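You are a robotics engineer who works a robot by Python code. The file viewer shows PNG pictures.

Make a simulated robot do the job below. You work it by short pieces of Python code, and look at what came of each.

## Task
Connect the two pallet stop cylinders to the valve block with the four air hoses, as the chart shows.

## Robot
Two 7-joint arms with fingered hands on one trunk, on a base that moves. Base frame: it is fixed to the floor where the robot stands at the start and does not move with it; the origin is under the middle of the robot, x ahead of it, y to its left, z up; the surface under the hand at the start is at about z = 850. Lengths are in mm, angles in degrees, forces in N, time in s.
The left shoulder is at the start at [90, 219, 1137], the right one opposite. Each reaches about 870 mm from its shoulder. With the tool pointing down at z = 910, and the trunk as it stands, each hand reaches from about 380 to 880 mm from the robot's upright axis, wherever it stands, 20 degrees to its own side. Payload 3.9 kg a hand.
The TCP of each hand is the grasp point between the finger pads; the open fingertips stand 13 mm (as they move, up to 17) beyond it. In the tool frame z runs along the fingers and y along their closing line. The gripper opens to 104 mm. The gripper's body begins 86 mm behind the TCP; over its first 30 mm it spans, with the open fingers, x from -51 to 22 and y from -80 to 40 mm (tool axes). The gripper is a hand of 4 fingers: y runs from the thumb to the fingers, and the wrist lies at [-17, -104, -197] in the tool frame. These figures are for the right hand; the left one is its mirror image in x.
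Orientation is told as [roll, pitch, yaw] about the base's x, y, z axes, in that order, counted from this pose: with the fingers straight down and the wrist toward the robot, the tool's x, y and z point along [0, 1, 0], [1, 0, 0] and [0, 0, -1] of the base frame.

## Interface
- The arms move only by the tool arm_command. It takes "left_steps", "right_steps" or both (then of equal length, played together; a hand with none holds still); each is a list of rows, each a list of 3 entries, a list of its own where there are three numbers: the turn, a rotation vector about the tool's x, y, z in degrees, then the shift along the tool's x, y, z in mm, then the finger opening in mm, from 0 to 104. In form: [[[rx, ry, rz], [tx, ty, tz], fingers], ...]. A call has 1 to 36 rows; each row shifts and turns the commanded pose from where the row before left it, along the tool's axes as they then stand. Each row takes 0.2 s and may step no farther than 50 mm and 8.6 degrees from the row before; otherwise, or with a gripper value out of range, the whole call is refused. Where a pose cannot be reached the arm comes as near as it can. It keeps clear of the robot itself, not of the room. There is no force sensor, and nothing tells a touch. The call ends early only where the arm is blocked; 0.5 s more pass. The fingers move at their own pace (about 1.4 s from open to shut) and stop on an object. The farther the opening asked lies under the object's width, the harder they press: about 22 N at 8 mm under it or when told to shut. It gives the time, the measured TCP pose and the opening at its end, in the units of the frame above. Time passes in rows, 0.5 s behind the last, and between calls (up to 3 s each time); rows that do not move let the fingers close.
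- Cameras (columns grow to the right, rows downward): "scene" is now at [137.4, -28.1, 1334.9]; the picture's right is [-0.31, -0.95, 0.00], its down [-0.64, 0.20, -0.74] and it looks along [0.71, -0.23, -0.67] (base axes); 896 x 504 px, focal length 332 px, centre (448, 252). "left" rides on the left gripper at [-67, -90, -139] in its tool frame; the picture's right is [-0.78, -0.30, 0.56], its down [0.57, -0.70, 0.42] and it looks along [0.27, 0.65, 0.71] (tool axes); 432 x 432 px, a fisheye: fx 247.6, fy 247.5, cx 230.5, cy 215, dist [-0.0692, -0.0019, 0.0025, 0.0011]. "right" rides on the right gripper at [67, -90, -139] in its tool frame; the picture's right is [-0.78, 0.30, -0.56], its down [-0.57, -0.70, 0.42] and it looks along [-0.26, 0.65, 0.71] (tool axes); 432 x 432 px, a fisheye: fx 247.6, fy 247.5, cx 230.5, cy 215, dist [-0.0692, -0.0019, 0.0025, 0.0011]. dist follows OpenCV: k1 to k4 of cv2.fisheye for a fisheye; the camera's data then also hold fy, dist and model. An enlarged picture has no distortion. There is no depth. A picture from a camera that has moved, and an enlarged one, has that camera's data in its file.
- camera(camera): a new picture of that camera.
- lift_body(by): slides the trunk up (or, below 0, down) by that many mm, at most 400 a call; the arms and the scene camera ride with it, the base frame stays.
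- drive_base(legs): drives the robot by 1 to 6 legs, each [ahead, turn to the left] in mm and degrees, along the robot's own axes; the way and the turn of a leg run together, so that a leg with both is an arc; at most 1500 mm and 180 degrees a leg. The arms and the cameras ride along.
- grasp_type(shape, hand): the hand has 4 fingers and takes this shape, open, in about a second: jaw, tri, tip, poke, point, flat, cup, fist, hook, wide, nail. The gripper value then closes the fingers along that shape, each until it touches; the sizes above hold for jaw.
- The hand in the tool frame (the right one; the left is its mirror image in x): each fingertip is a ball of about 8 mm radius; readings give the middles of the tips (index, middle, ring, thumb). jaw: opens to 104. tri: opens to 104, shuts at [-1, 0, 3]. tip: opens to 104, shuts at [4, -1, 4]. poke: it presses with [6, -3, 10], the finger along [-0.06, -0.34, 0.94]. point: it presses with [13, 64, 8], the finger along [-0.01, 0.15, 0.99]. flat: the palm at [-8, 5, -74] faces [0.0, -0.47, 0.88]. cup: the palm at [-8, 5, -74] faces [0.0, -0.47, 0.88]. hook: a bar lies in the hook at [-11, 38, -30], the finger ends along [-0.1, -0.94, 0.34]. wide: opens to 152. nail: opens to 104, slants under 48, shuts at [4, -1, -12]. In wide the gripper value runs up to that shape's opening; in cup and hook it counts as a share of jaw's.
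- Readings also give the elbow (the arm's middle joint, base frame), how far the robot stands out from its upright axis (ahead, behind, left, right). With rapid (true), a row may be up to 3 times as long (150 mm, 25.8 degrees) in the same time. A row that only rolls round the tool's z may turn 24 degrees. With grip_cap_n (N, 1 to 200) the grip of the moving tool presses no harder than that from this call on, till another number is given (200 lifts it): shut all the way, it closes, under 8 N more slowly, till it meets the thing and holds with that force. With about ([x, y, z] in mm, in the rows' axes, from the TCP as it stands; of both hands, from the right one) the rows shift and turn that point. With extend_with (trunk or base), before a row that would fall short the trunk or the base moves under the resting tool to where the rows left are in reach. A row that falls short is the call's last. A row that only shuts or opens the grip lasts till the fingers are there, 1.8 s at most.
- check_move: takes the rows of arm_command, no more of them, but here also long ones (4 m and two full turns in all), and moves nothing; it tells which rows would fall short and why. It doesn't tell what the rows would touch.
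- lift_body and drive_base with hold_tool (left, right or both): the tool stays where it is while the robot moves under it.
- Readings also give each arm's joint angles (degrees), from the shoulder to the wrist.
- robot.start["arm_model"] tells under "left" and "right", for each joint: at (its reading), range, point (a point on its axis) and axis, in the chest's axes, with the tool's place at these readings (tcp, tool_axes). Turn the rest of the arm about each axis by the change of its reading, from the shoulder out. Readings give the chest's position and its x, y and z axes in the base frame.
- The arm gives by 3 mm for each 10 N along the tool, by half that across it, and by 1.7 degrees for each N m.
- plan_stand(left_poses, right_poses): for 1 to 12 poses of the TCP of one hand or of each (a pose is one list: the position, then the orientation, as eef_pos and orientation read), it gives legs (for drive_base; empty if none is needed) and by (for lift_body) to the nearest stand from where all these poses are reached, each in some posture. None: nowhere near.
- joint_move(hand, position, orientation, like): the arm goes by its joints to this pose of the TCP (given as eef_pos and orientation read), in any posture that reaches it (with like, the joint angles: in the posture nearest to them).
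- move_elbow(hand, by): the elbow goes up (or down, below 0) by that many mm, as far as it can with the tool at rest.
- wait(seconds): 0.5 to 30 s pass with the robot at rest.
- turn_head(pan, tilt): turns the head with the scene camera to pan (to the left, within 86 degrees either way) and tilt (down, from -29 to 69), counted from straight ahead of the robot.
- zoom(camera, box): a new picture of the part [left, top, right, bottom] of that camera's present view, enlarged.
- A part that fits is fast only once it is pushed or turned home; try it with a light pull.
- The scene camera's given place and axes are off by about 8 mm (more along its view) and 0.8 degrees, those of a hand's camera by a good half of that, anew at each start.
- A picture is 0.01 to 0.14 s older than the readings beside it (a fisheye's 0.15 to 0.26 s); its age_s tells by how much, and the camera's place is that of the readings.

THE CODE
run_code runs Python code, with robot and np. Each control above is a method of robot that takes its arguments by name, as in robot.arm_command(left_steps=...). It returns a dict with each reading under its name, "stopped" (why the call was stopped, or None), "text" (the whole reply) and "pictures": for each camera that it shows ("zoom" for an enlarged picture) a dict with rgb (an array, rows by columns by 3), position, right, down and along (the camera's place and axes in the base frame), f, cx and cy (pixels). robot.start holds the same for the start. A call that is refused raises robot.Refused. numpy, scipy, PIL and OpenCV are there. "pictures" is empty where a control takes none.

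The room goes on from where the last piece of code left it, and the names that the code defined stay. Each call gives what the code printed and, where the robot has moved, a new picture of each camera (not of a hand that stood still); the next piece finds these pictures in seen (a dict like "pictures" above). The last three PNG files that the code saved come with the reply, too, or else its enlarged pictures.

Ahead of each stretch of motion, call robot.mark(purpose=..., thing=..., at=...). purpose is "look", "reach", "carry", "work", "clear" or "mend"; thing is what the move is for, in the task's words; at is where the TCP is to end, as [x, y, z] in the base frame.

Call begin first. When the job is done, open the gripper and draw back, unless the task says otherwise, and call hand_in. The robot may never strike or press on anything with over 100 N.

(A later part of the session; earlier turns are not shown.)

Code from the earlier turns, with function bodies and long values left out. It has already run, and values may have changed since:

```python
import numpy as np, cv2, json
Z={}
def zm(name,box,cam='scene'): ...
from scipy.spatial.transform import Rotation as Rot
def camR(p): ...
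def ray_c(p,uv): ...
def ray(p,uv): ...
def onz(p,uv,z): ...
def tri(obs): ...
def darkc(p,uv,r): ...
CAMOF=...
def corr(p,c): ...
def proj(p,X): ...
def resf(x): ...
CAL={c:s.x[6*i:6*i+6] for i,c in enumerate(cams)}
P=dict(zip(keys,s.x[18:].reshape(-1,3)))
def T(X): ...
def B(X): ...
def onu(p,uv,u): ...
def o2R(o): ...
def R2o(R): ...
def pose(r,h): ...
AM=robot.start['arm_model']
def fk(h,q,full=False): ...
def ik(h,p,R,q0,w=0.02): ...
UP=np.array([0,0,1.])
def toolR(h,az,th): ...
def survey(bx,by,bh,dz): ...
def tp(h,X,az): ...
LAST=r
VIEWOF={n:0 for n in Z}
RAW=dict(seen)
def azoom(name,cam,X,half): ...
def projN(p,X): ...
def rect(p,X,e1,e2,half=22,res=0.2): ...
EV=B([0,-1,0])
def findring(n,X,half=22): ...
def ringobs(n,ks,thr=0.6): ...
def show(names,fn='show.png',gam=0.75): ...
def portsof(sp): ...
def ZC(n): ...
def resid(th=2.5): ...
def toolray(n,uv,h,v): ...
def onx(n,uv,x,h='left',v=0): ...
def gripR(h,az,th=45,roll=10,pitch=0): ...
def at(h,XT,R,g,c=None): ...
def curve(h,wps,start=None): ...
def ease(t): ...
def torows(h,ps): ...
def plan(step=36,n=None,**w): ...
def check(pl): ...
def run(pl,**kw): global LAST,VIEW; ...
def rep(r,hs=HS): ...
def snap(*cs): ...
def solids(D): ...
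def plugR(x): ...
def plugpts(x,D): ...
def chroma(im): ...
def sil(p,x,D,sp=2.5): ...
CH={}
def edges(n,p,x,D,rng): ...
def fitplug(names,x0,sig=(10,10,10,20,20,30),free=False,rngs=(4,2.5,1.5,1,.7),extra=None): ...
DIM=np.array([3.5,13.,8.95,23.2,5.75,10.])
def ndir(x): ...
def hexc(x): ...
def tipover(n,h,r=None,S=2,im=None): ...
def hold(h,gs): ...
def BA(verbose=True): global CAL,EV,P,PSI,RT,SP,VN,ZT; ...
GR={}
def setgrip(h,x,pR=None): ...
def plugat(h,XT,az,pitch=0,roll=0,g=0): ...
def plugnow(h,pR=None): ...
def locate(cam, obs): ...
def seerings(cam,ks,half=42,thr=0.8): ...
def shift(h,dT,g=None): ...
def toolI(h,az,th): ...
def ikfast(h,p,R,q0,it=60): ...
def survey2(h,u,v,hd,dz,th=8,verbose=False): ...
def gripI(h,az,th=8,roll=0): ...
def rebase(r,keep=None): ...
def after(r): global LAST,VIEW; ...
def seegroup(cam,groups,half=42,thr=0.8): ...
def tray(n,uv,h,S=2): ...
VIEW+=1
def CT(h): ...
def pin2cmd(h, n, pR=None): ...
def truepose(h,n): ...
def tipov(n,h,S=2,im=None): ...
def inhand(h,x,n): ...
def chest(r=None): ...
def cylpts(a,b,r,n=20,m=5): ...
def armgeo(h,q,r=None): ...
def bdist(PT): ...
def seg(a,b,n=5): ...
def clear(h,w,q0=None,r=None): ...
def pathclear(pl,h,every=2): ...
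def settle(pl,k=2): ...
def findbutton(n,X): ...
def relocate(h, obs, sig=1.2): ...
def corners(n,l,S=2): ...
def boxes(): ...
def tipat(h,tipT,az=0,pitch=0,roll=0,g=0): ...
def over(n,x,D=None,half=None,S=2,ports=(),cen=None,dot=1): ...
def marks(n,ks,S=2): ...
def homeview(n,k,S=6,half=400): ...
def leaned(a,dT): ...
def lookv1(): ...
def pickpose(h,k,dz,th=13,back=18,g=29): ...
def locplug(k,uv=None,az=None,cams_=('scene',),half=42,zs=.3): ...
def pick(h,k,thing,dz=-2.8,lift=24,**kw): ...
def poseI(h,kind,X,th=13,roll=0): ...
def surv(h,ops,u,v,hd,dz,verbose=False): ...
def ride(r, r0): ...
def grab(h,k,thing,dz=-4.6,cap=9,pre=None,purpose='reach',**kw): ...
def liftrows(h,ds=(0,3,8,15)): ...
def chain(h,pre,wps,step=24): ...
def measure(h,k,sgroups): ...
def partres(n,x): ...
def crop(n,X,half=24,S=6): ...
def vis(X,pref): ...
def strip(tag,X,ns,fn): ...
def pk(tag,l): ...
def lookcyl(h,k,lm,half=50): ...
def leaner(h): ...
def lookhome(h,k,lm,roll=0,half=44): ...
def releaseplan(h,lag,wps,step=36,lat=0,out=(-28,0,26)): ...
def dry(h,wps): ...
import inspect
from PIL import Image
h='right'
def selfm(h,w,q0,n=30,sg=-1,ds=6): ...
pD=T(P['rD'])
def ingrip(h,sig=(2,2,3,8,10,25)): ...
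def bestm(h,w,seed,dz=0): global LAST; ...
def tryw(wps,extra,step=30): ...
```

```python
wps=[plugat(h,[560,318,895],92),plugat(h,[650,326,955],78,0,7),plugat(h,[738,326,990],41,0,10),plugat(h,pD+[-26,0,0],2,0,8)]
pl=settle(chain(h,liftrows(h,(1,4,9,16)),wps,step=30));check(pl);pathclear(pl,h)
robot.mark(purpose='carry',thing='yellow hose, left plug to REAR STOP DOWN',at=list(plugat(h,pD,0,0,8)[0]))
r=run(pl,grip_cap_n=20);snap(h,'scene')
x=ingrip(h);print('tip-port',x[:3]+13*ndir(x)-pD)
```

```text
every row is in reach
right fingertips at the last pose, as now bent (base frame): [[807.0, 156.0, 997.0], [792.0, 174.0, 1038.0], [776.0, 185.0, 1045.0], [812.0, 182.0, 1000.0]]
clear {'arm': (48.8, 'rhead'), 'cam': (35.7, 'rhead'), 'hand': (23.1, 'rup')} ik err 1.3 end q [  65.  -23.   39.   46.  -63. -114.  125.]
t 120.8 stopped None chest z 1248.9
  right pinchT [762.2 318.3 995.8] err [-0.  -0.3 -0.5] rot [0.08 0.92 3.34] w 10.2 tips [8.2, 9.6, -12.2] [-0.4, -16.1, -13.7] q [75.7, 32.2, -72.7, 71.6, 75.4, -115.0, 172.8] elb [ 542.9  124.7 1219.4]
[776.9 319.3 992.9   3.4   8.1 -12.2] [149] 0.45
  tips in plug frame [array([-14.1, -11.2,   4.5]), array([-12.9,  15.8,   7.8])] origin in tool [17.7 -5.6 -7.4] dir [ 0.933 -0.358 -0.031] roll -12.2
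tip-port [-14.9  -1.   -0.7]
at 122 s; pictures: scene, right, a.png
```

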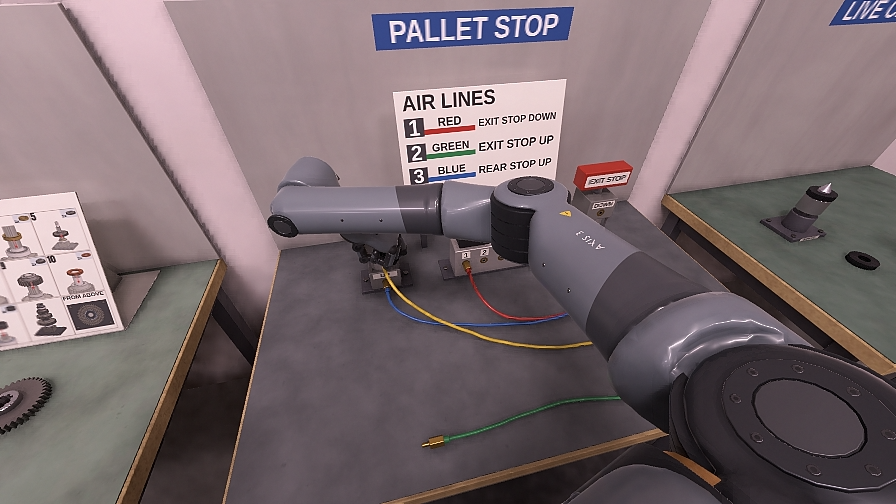

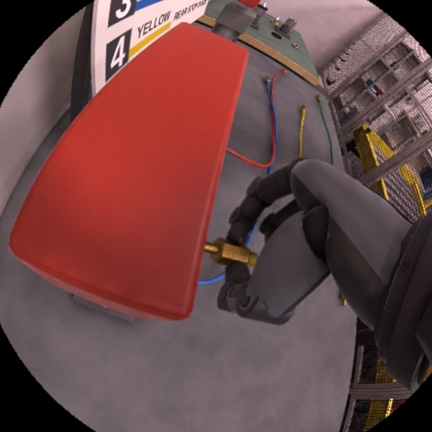

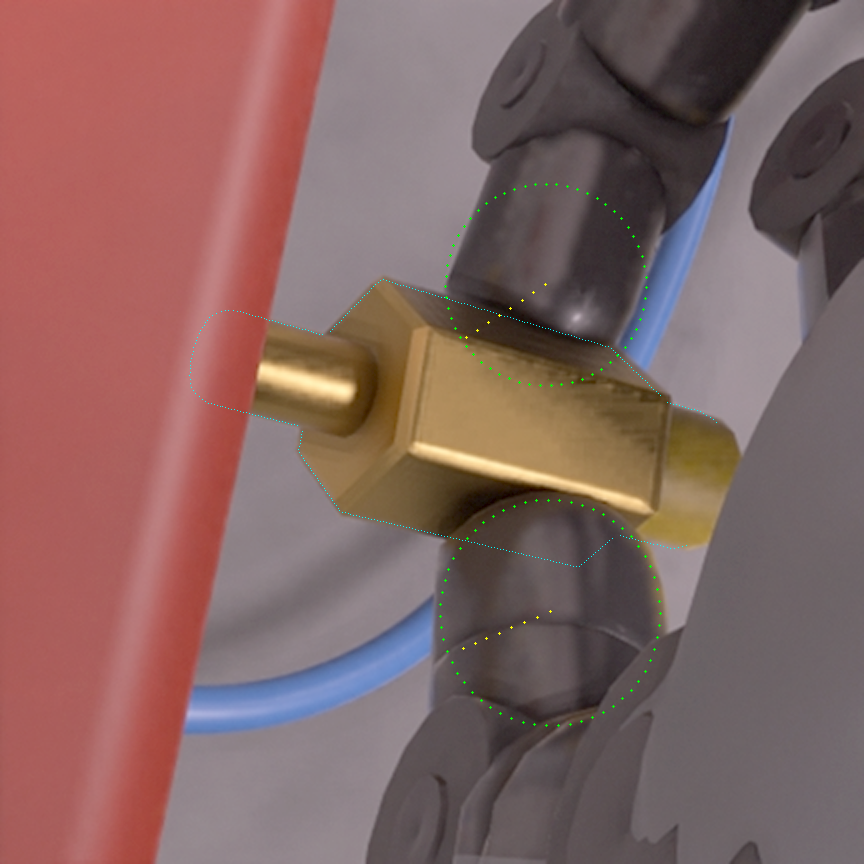

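```python
xD=x.copy();nD='r%df'%VIEW
seegroup('scene',[['v2','v3'],['eD']])
s_='s%df'%VIEW;azoom(s_,'scene',B(x[:3]+[0,0,0]),42)
pin2cmd(h,nD,pose(LAST,h))
x,D,ne,e=fitplug([nD],xD,sig=(3,3,3,8,10,20));print(x,ne,e);inhand(h,x,nD)
show([over(s_,x,half=432,S=4,ports=['rD'])],'a.png',1)
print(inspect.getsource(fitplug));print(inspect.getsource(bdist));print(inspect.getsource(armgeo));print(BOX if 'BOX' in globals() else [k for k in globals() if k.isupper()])
```

```text
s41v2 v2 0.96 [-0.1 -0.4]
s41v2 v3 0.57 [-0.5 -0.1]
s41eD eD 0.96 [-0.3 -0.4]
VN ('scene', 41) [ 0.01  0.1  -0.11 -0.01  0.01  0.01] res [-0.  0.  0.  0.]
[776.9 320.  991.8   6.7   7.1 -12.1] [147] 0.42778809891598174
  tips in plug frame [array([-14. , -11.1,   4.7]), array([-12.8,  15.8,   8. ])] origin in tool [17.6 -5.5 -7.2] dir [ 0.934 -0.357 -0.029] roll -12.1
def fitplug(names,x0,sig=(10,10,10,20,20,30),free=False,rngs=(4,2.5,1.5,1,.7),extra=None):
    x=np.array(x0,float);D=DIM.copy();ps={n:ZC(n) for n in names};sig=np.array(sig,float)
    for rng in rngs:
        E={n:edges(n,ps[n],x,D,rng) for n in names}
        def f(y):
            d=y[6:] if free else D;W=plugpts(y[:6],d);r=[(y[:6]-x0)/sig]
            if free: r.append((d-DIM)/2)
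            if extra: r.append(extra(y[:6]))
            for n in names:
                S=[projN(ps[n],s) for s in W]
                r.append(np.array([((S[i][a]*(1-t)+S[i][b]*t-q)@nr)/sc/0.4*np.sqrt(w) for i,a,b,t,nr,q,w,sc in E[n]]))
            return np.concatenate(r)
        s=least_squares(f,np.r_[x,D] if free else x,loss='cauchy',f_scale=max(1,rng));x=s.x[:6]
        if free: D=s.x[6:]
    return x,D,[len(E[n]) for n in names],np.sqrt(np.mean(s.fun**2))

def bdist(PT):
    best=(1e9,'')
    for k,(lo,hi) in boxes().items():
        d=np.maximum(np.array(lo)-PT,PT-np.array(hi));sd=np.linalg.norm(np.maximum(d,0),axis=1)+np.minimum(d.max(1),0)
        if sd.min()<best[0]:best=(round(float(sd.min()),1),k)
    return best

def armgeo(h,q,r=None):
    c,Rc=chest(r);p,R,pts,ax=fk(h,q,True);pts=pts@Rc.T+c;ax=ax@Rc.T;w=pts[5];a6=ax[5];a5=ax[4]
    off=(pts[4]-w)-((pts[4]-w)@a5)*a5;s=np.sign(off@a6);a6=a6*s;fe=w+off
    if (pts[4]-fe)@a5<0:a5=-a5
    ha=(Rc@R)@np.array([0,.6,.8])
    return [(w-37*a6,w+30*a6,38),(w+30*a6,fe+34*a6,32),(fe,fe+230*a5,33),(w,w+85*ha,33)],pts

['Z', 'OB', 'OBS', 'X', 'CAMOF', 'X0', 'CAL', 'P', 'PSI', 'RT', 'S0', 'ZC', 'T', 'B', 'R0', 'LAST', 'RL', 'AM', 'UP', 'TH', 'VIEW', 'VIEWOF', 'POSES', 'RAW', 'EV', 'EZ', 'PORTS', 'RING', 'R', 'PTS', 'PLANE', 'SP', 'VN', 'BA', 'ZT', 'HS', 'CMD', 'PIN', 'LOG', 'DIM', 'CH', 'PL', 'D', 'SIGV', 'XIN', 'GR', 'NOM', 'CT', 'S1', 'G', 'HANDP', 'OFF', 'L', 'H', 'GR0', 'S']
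at 122 s; pictures: a.png
```

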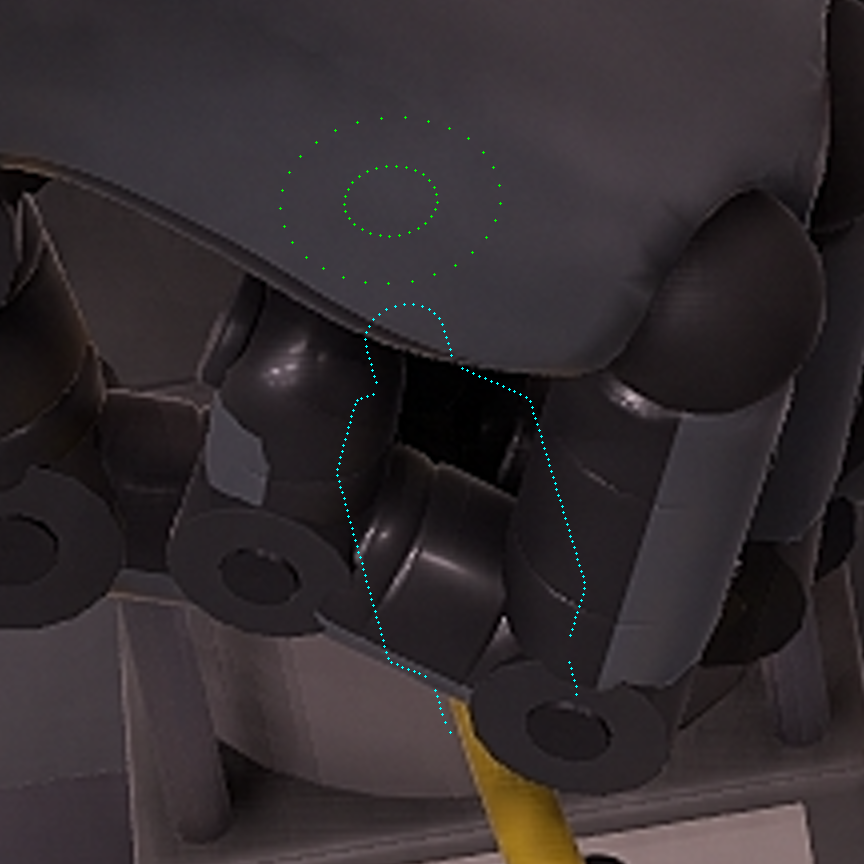

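```python
setgrip(h,x,pose(LAST,h));print(GR[h]);qn=np.array(LAST[h+'_joint angles'])
print('cam T',T(ZC(nD)['position']),boxes()['rhead'],boxes()['rup'])
def branch(h,w,seed,dz=0,dh=0,du=0,dv=0):
    c,Rc=chest(None);bx=np.r_[LAST['robot x, y, heading'][:2],0];Q=Rot.from_euler('z',dh,degrees=True).as_matrix()
    c=bx+Q@(c-bx)+B([du,dv,dz]);Rc=Q@Rc;lo,hi=np.array(AM[h]['range']).T
    p=Rc.T@(w[0]-c);R=Rc.T@w[1];out=[]
    for sg in (1,-1):
        q=np.array(seed,float);o=[]
        for k in range(14):
            for i in range(15 if k==0 else 4):
                a,b,pts,ax=fk(h,q,True);e=np.r_[(p-a)/200,Rot.from_matrix(R@b.T).as_rotvec()];J=np.r_[np.cross(ax,a-pts).T/200,ax.T]
                n_=np.linalg.norm(e);q=q+np.degrees(np.linalg.pinv(J,1e-3)@(e*min(1,.3/(n_+1e-9))))
            o.append((np.minimum(q-lo,hi-q).min() if n_<.01 else -99,q.copy()));nv=np.linalg.svd(J)[2][-1]
            nv=nv*np.sign(nv[2])*sg;q=q+12*nv
        out=o[::-1]+out[1:] if sg==-1 else o
    return out
for roll in (8,20,32):
  for dz,dh in ((0,0),(-60,0),(-120,0),(0,-8)):
    s=''
    for u in (785,812):
        o=branch(h,plugat(h,[u,321,995],0,2,roll),qn,dz,dh);lowb=max([a for a in o if a[1][2]>-85],key=lambda a:a[0]);hib=max([a for a in o if a[1][2]<-110] or [(-99,qn)],key=lambda a:a[0])
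        s+=' | u%d low %.0f %s hi %.0f j7max %.0f'%(u,lowb[0],lowb[1].round(0).astype(int),hib[0],max(a[1][6] for a in o))
    print(roll,dz,dh,s)
```

```text
(array([17.6, -5.5, -7.2]), array([[ 0.9, -0.4, -0.1],
       [-0.4, -0.9, -0.1],
       [-0. ,  0.1, -1. ]]), np.float64(-12.079395162976816))
cam T [ 836.3  383.1 1139.6] ([np.float64(823.6695258608131), np.float64(260.07636183744194), 1050], [np.float64(858.6695258608131), np.float64(382.07636183744194), 1093]) ([np.float64(804.6695258608131), np.float64(285.07636183744194), 978], [np.float64(876.6695258608131), np.float64(357.07636183744194), 1031])
8 0 0  | u785 low 1 [  76   31  -68   64   81 -114  171] hi 12 j7max 171 | u812 low 7 [  82   27  -78   50   87 -108  163] hi 16 j7max 163
8 -60 0  | u785 low 1 [  89   36  -80   66   97 -111  171] hi 12 j7max 172 | u812 low 4 [  90   30  -83   53   96 -111  164] hi 16 j7max 164
8 -120 0  | u785 low -2 [  93   37  -78   65   99 -117  171] hi 14 j7max 171 | u812 low -1 [  95   31  -82   51   98 -116  163] hi 15 j7max 163
8 0 -8  | u785 low 7 [  86   14  -79   43   87 -108  162] hi 18 j7max 162 | u812 low -99 [  51  -10  148  -26 -153 -147  143] hi -99 j7max 307
20 0 0  | u785 low 3 [  67   36  -54   72   77 -111  169] hi 16 j7max 170 | u812 low 9 [  74   34  -63   61   83 -106  163] hi 20 j7max 164
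20 -60 0  | u785 low 3 [  90   45  -83   74  105 -100  169] hi 17 j7max 171 | u812 low 9 [  91   40  -85   63  105 -100  163] hi 20 j7max 164
20 -120 0  | u785 low 3 [  94   46  -80   72  108 -106  169] hi 18 j7max 171 | u812 low 9 [  96   41  -83   61  107 -106  163] hi 21 j7max 164
20 0 -8  | u785 low 9 [  78   23  -65   57   82 -106  163] hi 20 j7max 163 | u812 low 16 [ 88  17 -83  39  97 -99 154] hi 25 j7max 154
32 0 0  | u785 low 7 [ 81  50 -80  79 104 -87 165] hi 21 j7max 166 | u812 low 12 [ 83  45 -82  69 105 -88 160] hi 23 j7max 161
32 -60 0  | u785 low 6 [ 85  52 -77  80 107 -92 166] hi 21 j7max 168 | u812 low 11 [ 87  48 -79  70 107 -93 161] hi 23 j7max 163
32 -120 0  | u785 low 7 [ 95  54 -83  78 115 -95 165] hi 20 j7max 169 | u812 low 11 [ 92  48 -77  68 110 -99 161] hi 23 j7max 164
32 0 -8  | u785 low 12 [ 86  34 -82  66 105 -88 160] hi 23 j7max 161 | u812 low 19 [ 88  28 -84  52 107 -89 153] hi 27 j7max 154
at 122 s; pictures: none, as the robot has not moved
```

```python
def fitheld(h,n,x0,sz=2.0,sig=(4,4,4,8,10,20)):
    p,R=truepose(h,n);ti,tt=[p+R@np.array(LAST[h+'_fingertips'][i]) for i in (0,3)];m=(ti+tt)/2;a=(tt-ti)/np.linalg.norm(tt-ti)
    def ex(y):
        Rp=plugR(np.r_[y[:5],0]);d=Rp.T@(m-B(y[:3]));al=Rp.T@a;al[0]=0;al/=np.linalg.norm(al);pe=np.cross([1,0,0],al)
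        return np.array([d@al/.05]*6+[d@pe/sz/.3]*2)
    y=x0.copy()
    for it in range(3):
        d=T(ZC(n)['position'])-y[:3];d/=np.linalg.norm(d);e0=ex(y)[0];e1=ex(np.r_[y[:3]+d,y[3:]])[0];y[:3]+=d*e0/(e0-e1)
    x,D,ne,e=fitplug([n],y,sig=sig,extra=ex);print('held fit',x,ne,round(e,2));inhand(h,x,n);return x
x=fitheld(h,nD,x);print('tip-port',x[:3]+13*ndir(x)-pD)
show([tipov(nD,h,im=over(nD,x,half=432))],'a.png',1)
setgrip(h,x,pose(LAST,h))
for roll in (8,16,24):
    for pit in (0,3,7):
        w=plugat(h,pD+[0,0,0],0,pit,roll);o=branch(h,w,qn);lowb=max([a for a in o if a[1][2]>-95],key=lambda a:a[0]);print(roll,pit,round(lowb[0]),clear(h,w,lowb[1])[2:])
```

```text
held fit [779.1 322.4 997.6   5.3   7.3  -6.7] [147] 0.63
  tips in plug frame [array([-16.8, -13.6,  -0.7]), array([-16.3,  13.3,   2.7])] origin in tool [ 19.5  -8.9 -12.5] dir [ 0.942 -0.335 -0.034] roll -6.7
tip-port [-12.7   2.5   3.8]
8 0 10 ('arm', (16.6, 'rhead'), 'cam', (39.8, 'rhead'), 'hand', (-9.6, 'rhead'))
8 3 6 ('arm', (20.1, 'rhead'), 'cam', (39.8, 'rhead'), 'hand', (-5.1, 'rhead'))
8 7 2 ('arm', (25.4, 'rhead'), 'cam', (40.9, 'rhead'), 'hand', (-1.6, 'rup'))
16 0 9 ('arm', (20.9, 'rhead'), 'cam', (44.5, 'rhead'), 'hand', (-6.7, 'rhead'))
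16 3 6 ('arm', (23.8, 'rhead'), 'cam', (44.8, 'rhead'), 'hand', (-4.8, 'rhead'))
16 7 4 ('arm', (28.6, 'rhead'), 'cam', (46.0, 'rhead'), 'hand', (-1.9, 'rup'))
24 0 12 ('arm', (22.7, 'rhead'), 'cam', (47.1, 'rhead'), 'hand', (-4.6, 'rhead'))
24 3 9 ('arm', (25.0, 'rhead'), 'cam', (47.3, 'rhead'), 'hand', (-3.8, 'rup'))
24 7 7 ('arm', (29.6, 'rhead'), 'cam', (48.3, 'rhead'), 'hand', (-2.9, 'rup'))
at 122 s; pictures: a.png
```

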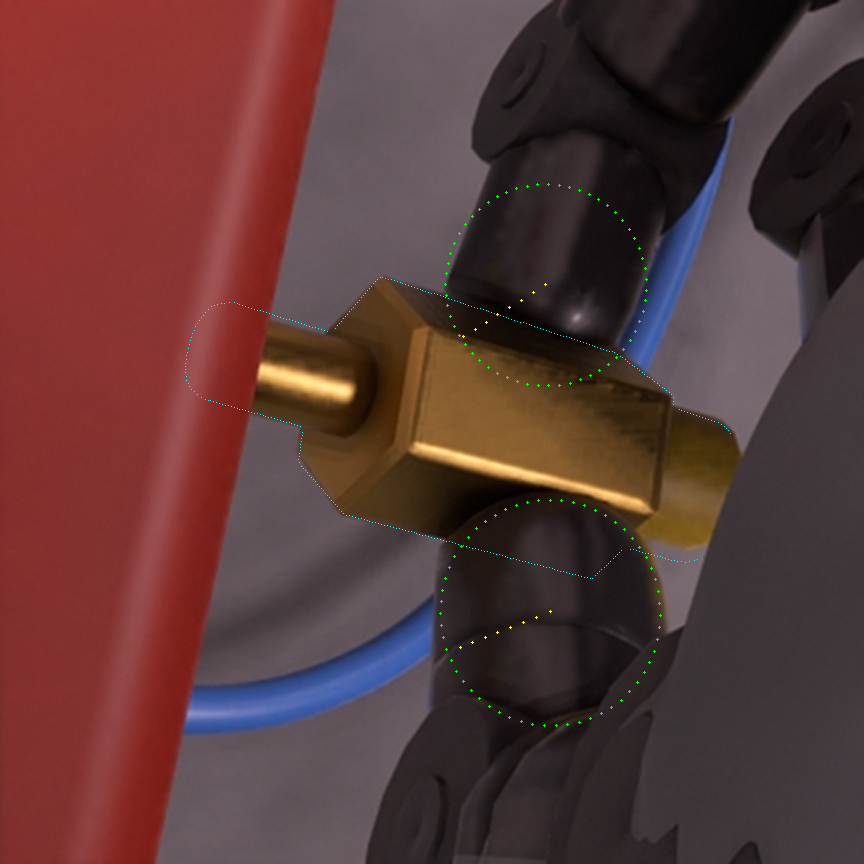

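```python
snap('left');pL=corr(RAW['left'],CAL['left']);print(T(pL['position']),T(camR(pL)[:,2]),proj(pL,P['rD']))
Image.fromarray(RAW['left']['rgb']).resize((864,864),Image.BICUBIC).save('a.png')
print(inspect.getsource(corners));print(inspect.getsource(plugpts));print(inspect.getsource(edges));print(DIM,CH);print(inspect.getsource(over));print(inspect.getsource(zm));print(Z[nD]['rgb'].shape)
```

```text
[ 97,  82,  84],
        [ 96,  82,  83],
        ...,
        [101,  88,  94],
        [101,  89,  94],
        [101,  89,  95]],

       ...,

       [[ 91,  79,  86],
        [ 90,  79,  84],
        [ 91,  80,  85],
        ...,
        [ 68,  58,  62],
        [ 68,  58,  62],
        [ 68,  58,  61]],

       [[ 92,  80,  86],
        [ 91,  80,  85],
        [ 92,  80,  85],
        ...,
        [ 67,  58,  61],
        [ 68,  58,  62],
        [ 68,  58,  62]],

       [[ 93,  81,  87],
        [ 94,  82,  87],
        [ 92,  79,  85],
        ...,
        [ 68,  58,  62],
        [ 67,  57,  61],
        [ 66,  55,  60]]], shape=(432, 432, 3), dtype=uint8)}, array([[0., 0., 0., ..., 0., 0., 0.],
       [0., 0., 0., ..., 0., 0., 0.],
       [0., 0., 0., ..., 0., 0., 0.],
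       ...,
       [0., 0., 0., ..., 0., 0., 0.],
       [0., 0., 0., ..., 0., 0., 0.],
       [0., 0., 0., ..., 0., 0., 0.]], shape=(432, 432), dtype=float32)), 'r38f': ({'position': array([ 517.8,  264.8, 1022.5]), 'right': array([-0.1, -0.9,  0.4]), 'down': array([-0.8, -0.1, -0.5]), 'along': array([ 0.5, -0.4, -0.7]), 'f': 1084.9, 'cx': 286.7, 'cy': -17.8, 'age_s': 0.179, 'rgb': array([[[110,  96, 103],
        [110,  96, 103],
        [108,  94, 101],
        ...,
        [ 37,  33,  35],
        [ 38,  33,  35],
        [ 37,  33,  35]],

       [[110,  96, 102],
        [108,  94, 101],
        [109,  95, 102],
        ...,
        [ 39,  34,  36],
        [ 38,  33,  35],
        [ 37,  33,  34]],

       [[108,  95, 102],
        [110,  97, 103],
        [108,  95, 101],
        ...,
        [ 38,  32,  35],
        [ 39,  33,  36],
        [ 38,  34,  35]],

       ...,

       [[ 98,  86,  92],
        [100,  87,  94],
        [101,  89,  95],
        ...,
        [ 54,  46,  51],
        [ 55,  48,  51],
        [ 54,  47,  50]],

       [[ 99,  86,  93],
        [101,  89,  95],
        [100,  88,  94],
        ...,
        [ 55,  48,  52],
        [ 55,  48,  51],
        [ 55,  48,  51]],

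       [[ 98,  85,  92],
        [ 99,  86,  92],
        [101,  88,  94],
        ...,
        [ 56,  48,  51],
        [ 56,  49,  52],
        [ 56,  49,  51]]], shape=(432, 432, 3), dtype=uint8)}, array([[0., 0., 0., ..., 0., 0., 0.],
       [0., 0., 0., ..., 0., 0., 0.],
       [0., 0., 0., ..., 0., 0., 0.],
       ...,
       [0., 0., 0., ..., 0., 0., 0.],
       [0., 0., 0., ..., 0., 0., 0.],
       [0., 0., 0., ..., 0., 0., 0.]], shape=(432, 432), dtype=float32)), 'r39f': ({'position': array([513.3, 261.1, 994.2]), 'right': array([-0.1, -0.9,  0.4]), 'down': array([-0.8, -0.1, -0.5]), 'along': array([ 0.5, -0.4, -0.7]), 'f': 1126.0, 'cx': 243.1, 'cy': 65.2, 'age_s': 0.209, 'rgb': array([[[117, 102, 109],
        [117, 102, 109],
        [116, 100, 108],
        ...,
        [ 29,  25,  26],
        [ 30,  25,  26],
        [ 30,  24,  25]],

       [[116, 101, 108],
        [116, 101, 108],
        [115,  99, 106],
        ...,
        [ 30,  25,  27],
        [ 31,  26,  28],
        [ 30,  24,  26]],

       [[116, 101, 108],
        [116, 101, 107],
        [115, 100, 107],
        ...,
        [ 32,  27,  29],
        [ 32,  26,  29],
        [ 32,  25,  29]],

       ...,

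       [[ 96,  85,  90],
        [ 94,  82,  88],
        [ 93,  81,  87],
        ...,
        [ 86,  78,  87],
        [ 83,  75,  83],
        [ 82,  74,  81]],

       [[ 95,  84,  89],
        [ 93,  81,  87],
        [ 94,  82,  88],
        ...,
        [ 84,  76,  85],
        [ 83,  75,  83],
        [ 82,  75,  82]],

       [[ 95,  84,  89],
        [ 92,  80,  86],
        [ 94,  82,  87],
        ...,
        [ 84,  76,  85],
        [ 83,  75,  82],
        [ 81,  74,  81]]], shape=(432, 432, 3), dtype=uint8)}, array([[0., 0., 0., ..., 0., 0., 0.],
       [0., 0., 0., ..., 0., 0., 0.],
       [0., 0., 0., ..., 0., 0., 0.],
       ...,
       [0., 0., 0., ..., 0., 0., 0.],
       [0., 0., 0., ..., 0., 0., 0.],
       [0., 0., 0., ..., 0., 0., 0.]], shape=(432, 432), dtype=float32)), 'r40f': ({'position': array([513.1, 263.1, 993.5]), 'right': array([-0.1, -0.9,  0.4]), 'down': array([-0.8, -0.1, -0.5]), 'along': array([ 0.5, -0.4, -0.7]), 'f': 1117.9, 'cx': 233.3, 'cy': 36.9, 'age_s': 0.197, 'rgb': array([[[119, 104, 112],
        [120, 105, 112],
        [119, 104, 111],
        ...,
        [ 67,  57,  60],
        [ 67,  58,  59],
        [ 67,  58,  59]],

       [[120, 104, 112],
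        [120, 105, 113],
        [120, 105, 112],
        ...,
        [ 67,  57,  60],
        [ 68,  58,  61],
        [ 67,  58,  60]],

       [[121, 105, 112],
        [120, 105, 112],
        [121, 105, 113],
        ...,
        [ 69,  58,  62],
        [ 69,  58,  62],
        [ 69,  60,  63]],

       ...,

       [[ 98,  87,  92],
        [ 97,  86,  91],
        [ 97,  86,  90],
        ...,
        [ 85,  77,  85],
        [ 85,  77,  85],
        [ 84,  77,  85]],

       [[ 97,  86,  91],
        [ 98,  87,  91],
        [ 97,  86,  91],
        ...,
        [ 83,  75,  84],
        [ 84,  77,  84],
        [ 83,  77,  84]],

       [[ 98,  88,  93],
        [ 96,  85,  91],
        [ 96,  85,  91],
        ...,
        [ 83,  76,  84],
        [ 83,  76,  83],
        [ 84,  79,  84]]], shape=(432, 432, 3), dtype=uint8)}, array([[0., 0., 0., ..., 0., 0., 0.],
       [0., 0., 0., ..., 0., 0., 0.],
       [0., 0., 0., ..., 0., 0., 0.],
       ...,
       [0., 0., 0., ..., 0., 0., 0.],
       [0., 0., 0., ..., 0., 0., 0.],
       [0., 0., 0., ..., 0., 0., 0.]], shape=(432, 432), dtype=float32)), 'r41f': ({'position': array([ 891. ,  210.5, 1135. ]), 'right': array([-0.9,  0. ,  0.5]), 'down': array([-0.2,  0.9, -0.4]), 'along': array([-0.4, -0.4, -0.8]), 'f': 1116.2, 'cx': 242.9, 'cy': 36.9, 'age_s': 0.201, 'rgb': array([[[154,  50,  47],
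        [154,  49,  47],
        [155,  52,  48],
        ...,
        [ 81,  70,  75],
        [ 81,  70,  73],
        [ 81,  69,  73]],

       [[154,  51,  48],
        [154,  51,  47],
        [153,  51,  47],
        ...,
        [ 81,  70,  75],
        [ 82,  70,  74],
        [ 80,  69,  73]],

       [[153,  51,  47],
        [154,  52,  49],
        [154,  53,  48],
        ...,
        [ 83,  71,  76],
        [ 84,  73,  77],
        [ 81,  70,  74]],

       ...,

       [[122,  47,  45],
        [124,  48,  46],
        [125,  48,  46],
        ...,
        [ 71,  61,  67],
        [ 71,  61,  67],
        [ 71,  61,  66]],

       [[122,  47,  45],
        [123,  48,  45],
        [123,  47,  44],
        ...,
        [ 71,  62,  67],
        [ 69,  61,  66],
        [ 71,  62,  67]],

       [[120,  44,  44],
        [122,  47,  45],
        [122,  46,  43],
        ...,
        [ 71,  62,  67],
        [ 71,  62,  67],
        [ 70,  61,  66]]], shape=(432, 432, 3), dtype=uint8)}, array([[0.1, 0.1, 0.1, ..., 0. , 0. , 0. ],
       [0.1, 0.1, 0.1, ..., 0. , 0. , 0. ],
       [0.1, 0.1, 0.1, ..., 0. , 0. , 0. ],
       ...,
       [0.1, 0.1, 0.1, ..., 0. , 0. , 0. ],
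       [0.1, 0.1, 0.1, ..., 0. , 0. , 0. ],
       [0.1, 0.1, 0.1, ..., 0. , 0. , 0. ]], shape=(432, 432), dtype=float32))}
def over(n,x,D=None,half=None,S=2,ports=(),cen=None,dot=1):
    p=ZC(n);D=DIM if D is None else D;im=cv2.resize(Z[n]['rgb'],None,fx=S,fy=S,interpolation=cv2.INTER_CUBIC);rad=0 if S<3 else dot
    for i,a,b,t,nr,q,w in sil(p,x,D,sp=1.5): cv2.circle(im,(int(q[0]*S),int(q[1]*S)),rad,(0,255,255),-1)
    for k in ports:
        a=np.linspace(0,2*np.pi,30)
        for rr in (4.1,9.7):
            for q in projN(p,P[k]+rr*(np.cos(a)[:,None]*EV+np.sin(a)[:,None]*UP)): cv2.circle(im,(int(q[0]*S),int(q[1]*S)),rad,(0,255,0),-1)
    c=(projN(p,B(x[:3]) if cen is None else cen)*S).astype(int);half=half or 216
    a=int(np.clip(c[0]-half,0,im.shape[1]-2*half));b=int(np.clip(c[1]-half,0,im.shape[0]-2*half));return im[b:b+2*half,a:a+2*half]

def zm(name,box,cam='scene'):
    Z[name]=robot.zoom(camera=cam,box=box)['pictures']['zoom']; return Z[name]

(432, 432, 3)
at 122 s; pictures: a.png
```

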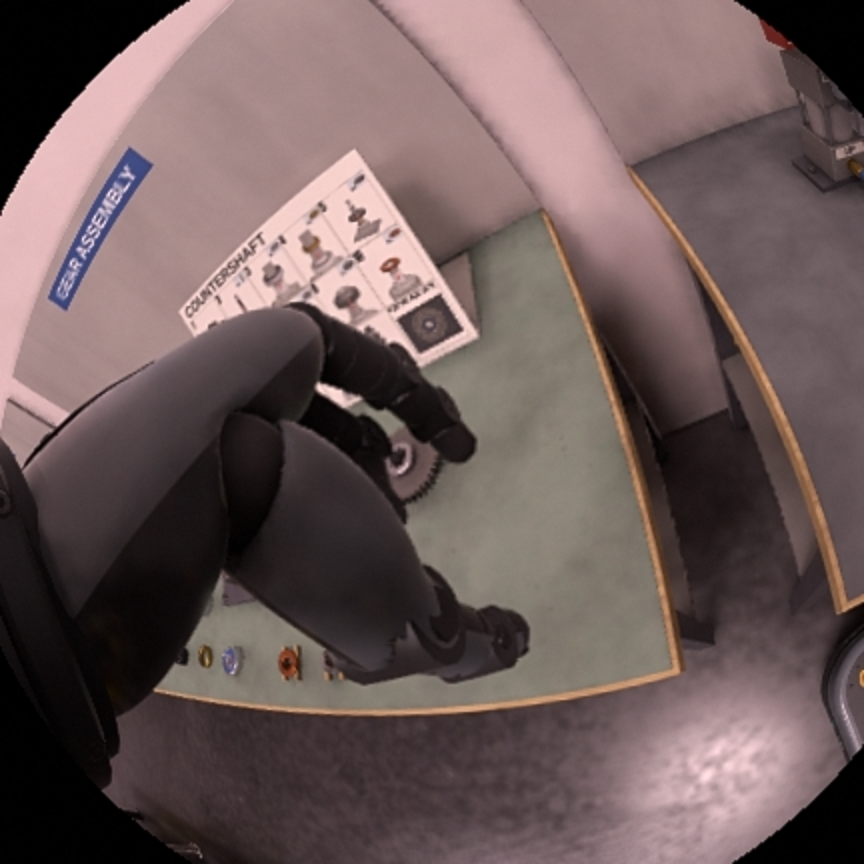

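```python
print(T(pL['position']),T(camR(pL)[:,2]),proj(pL,P['rD']),proj(pL,B(x[:3])))
zm('ltest',[360,10,432,82],'left');CAMOF['ltest']='left';VIEWOF['ltest']=VIEW
Image.fromarray(np.clip(Z['ltest']['rgb']*1.6,0,255).astype(np.uint8)).resize((864,864),Image.BICUBIC).save('a.png')
print(DIM)
```

```text
[ 374.2  691.4 1265.8] [ 0.6  0.4 -0.7] [420.6  44.9] [427.1  48.6]
[ 3.5 13.   8.9 23.2  5.8 10. ]
at 122 s; pictures: a.png
```

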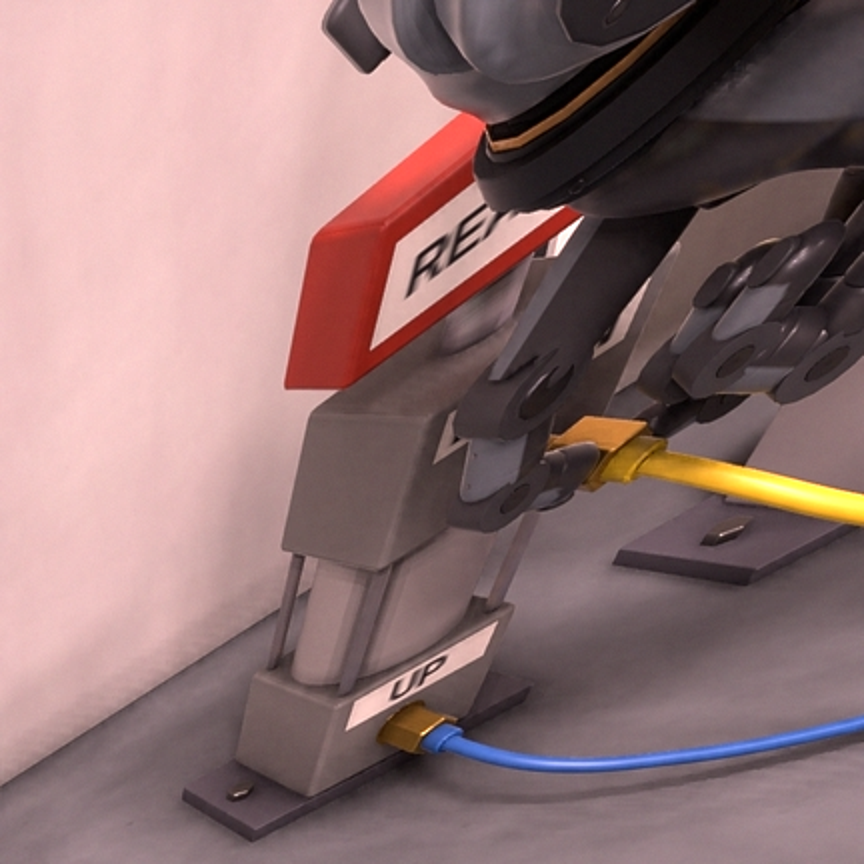

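```python
print([k for k in P])
def ovl(n,xs=(),lm=(),ports=(),S=3,gain=1.5,box=None):
    p=ZC(n);im=np.clip(cv2.resize(Z[n]['rgb'],None,fx=S,fy=S,interpolation=cv2.INTER_CUBIC)*float(gain),0,255).astype(np.uint8)
    for x_,col in xs:
        for i,a,b,t,nr,q,w in sil(p,x_,DIM,sp=1.5): cv2.circle(im,(int(q[0]*S),int(q[1]*S)),0 if S<5 else 1,col,-1)
    for k in lm:
        q=projN(p,P[k])*S;cv2.drawMarker(im,(int(q[0]),int(q[1])),(0,255,0),cv2.MARKER_CROSS,9,1)
    a=np.linspace(0,2*np.pi,30)
    for k in ports:
        for rr in (4.1,9.7):
            for q in projN(p,P[k]+rr*(np.cos(a)[:,None]*EV+np.sin(a)[:,None]*UP)): cv2.circle(im,(int(q[0]*S),int(q[1]*S)),0 if S<5 else 1,(255,0,255),-1)
    return im if box is None else im[box[1]*S:box[3]*S,box[0]*S:box[2]*S]
xU=np.r_[T(P['rU']),0,0,0]
Image.fromarray(ovl('ltest',[(x,(0,255,255)),(xU,(0,255,255))],['boltRL','pRLt','b1','pVL'],['rD','rU'])).save('a.png')
```

```text
['v1', 'v2', 'v3', 'v4', 'eD', 'eU', 'rD', 'rU', 'b1', 'b2', 'redL', 'blueL', 'yelL', 'grnL', 'redR', 'yelR', 'grnR', 'pVL', 'pVR', 'pEL', 'pER', 'pRR', 'pRL', 'hredL', 'hblueL', 'hyelL', 'hgrnL', 'hredR', 'hyelR', 'hgrnR', 'hblueR', 'boltRL', 'pRLt']
at 122 s; pictures: a.png
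```

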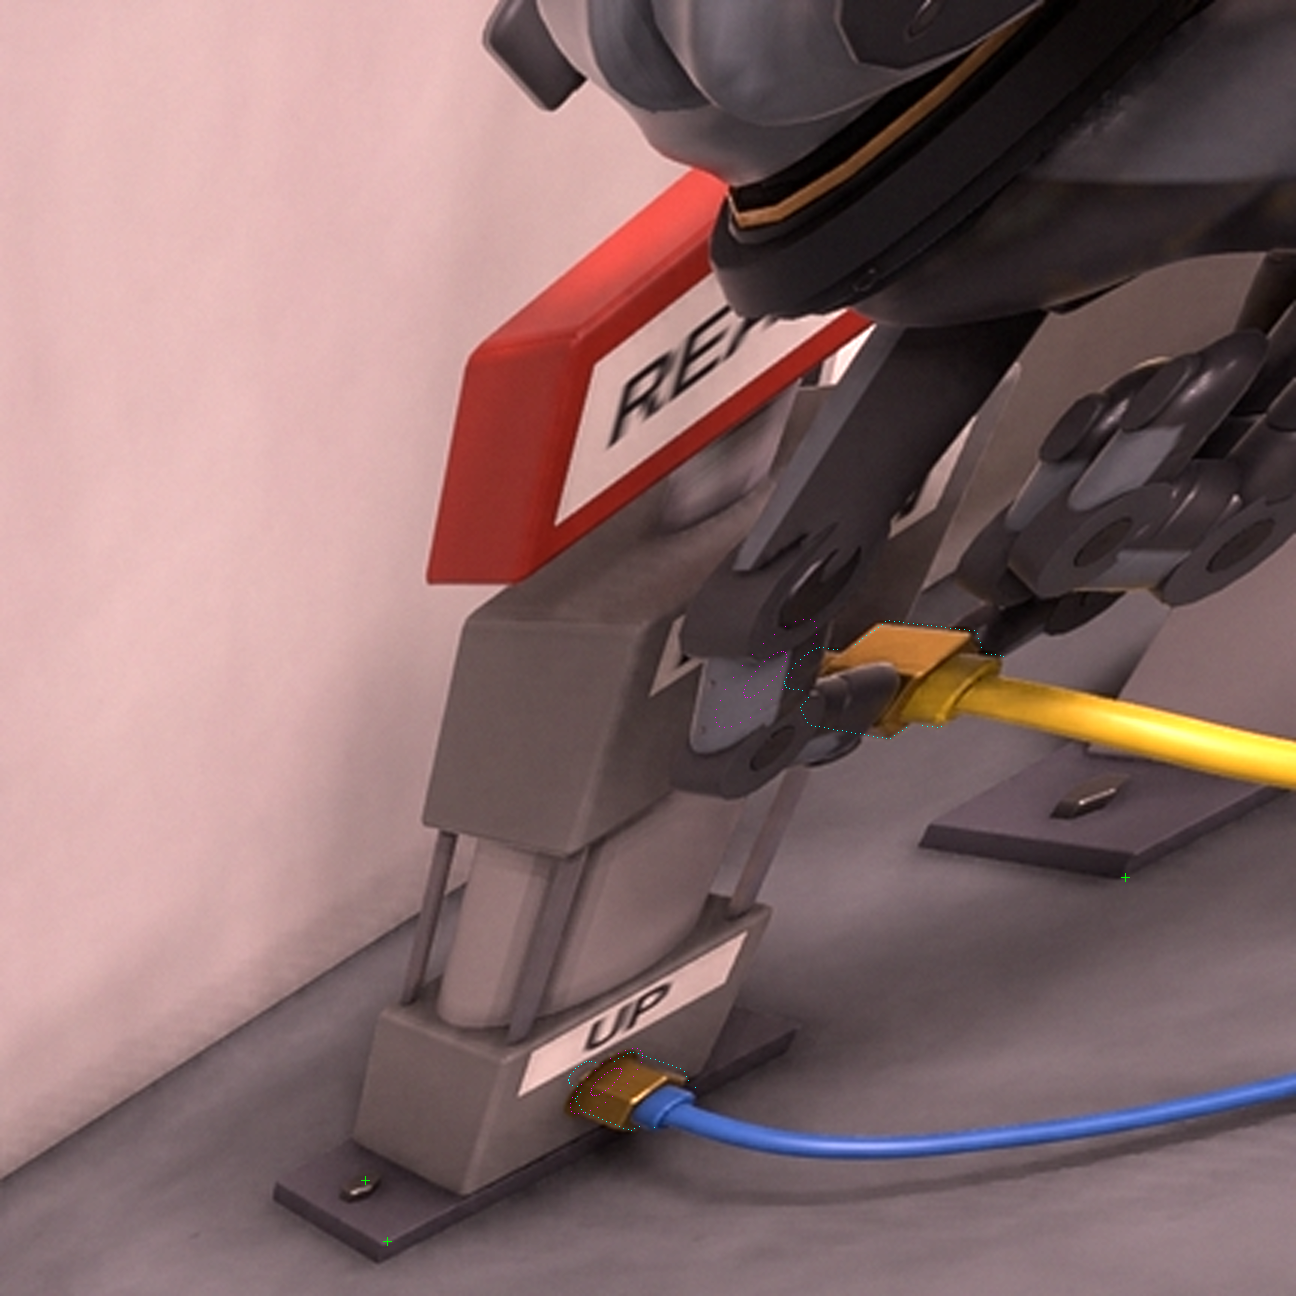

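```python
xb,_,ne,e=fitplug(['ltest'],xU,sig=(.01,3,3,1,1,30));print(xb-xU,ne,e)
a=ovl('ltest',[(xb,(0,255,255))],['boltRL','pRLt','b1','pVL'],[],S=8,gain=1.8,box=(85,335,245,430))
b=ovl('ltest',[(x,(0,255,255))],['b1','pVL'],['rD'],S=8,gain=1.6,box=(225,195,385,300))
Image.fromarray(np.vstack([a,b])).save('a.png')
```

```text
[ 0.   1.8  0.4  0.5 -0.6  3.3] [7] 0.28168625109583634
at 122 s; pictures: a.png
```

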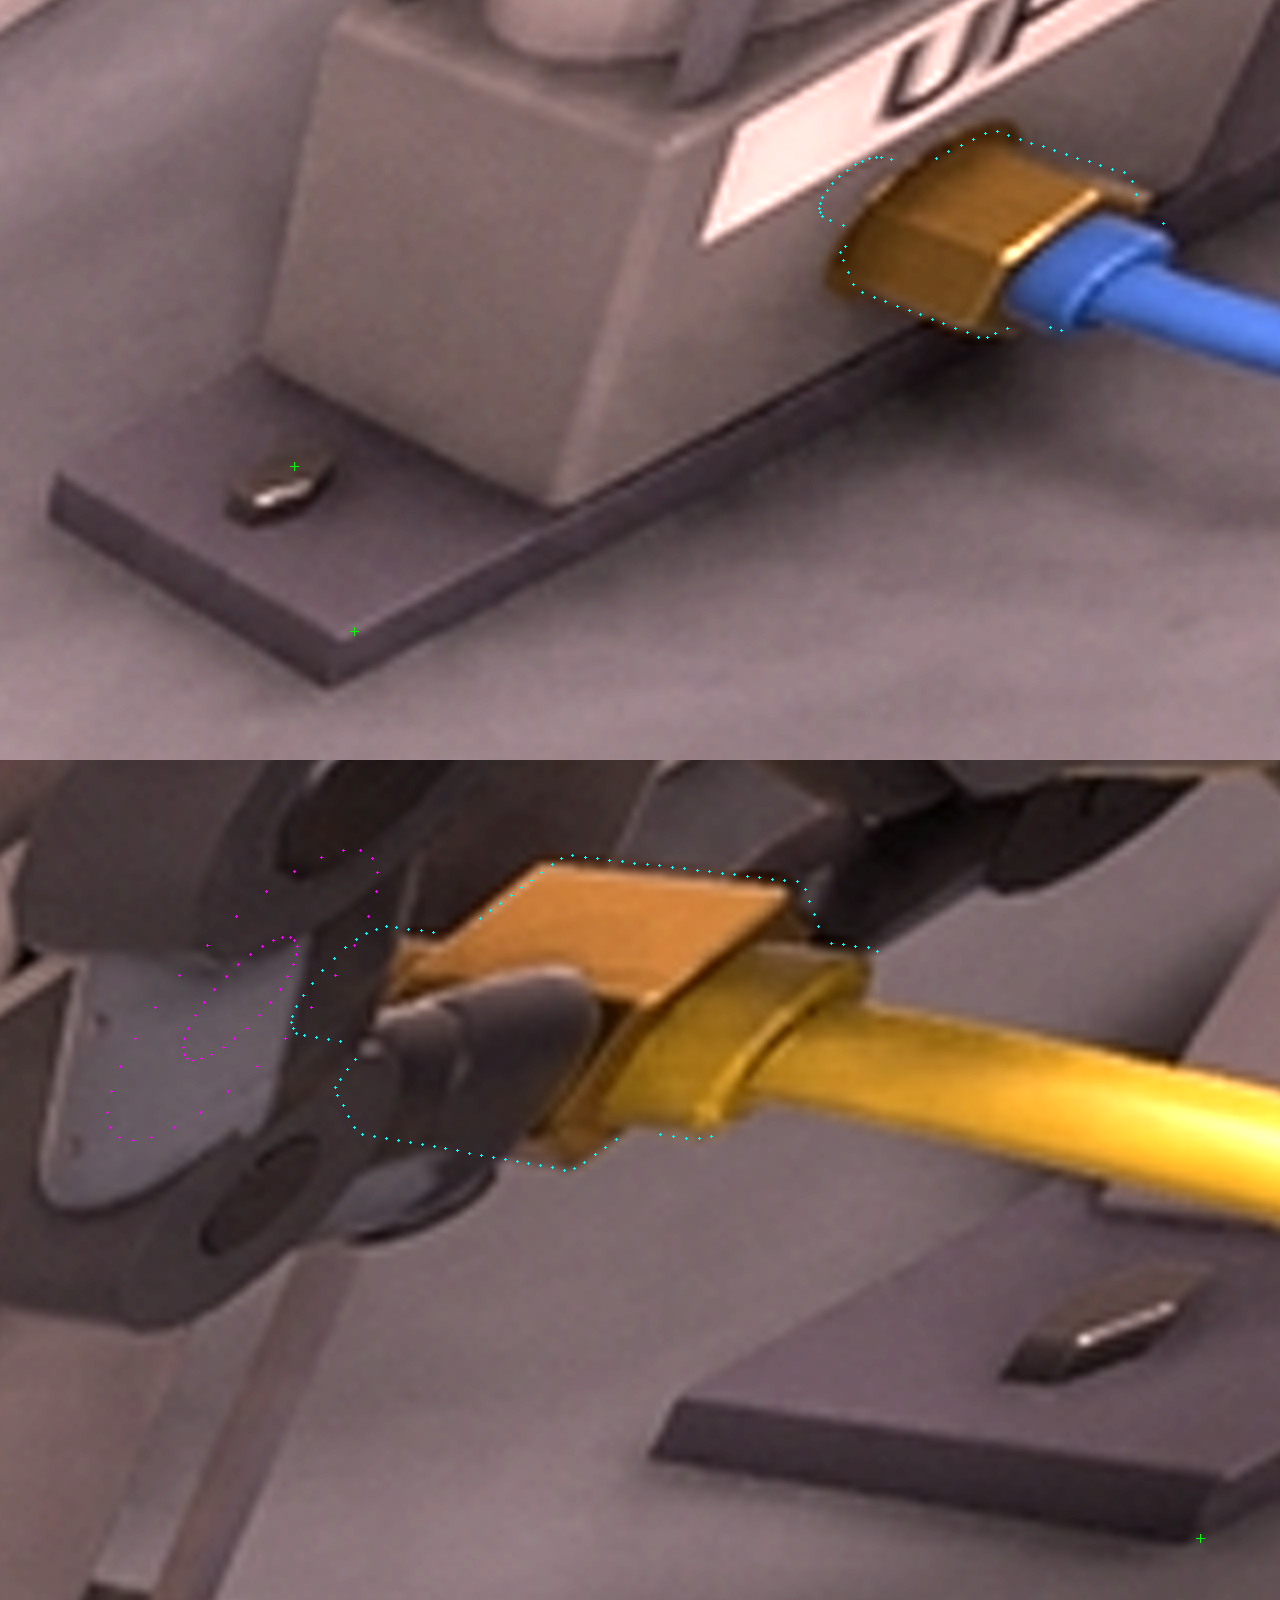

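```python
x[2]+=0.3;setgrip(h,x,pose(LAST,h))
pl=settle(plan(step=8,right=[tipat(h,pD+[-4,0,0.2],0,4,12)]));print(len(pl[h]));check(pl);print(clear(h,pl[h][-1]))
robot.mark(purpose='carry',thing='yellow hose, left plug to REAR STOP DOWN',at=list(plugat(h,pD,0,4,12)[0]))
r=run(pl,grip_cap_n=20);snap('left',h)
def lz(n):
    zm(n,[360,10,432,82],'left');CAMOF[n]='left';VIEWOF[n]='Lpark'
VIEWOF['ltest']='Lpark'
locate('left',[('ltest',P['boltRL'],np.array([85+283/8,335+474/8])),('ltest',P['pRLt'],np.array([85+341/8,335+641/8])),('ltest',P['pVL'],np.array([225+1190/8,195+782/8]))])
nl='l%d'%VIEW;lz(nl);x0=plugnow(h)
Image.fromarray(np.vstack([ovl(nl,[],['boltRL','pRLt','pVL'],[],S=3,gain=1.5,box=(0,0,426,200)),ovl(nl,[(x0,(0,255,255))],['pVL'],['rD'],S=8,gain=1.6,box=(215,195,375,300))[:,:1278]])).save('a.png')
```

```text
14
every row is in reach
right fingertips at the last pose, as now bent (base frame): [[817.0, 154.0, 989.0], [802.0, 161.0, 1037.0], [786.0, 169.0, 1045.0], [821.0, 179.0, 999.0]]
(array([  71.6,   34.5,  -63.7,   70.3,   77.8, -111.2,  170.7]), np.float64(0.0), 'arm', (34.6, 'rhead'), 'cam', (37.0, 'rhead'), 'hand', (10.5, 'rup'))
t 125.0 stopped None chest z 1246.6
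  right pinchT [771.  321.2 993. ] err [ 0.3  2.3 -0.2] rot [-0.32  0.4   2.73] w 10.1 tips [8.2, 9.6, -12.2] [0.3, -16.3, -13.7] q [76.1, 36.4, -71.4, 70.8, 83.8, -107.4, 169.1] elb [ 548.   104.  1228.2]
VN ('left', 'Lpark') [ 2.   -1.19 -0.03  0.03 -0.04  0.04] res [ 0.4 -0.3  1.  -1.1 -0.6  0.7]
at 125 s; pictures: scene, right, a.png
```

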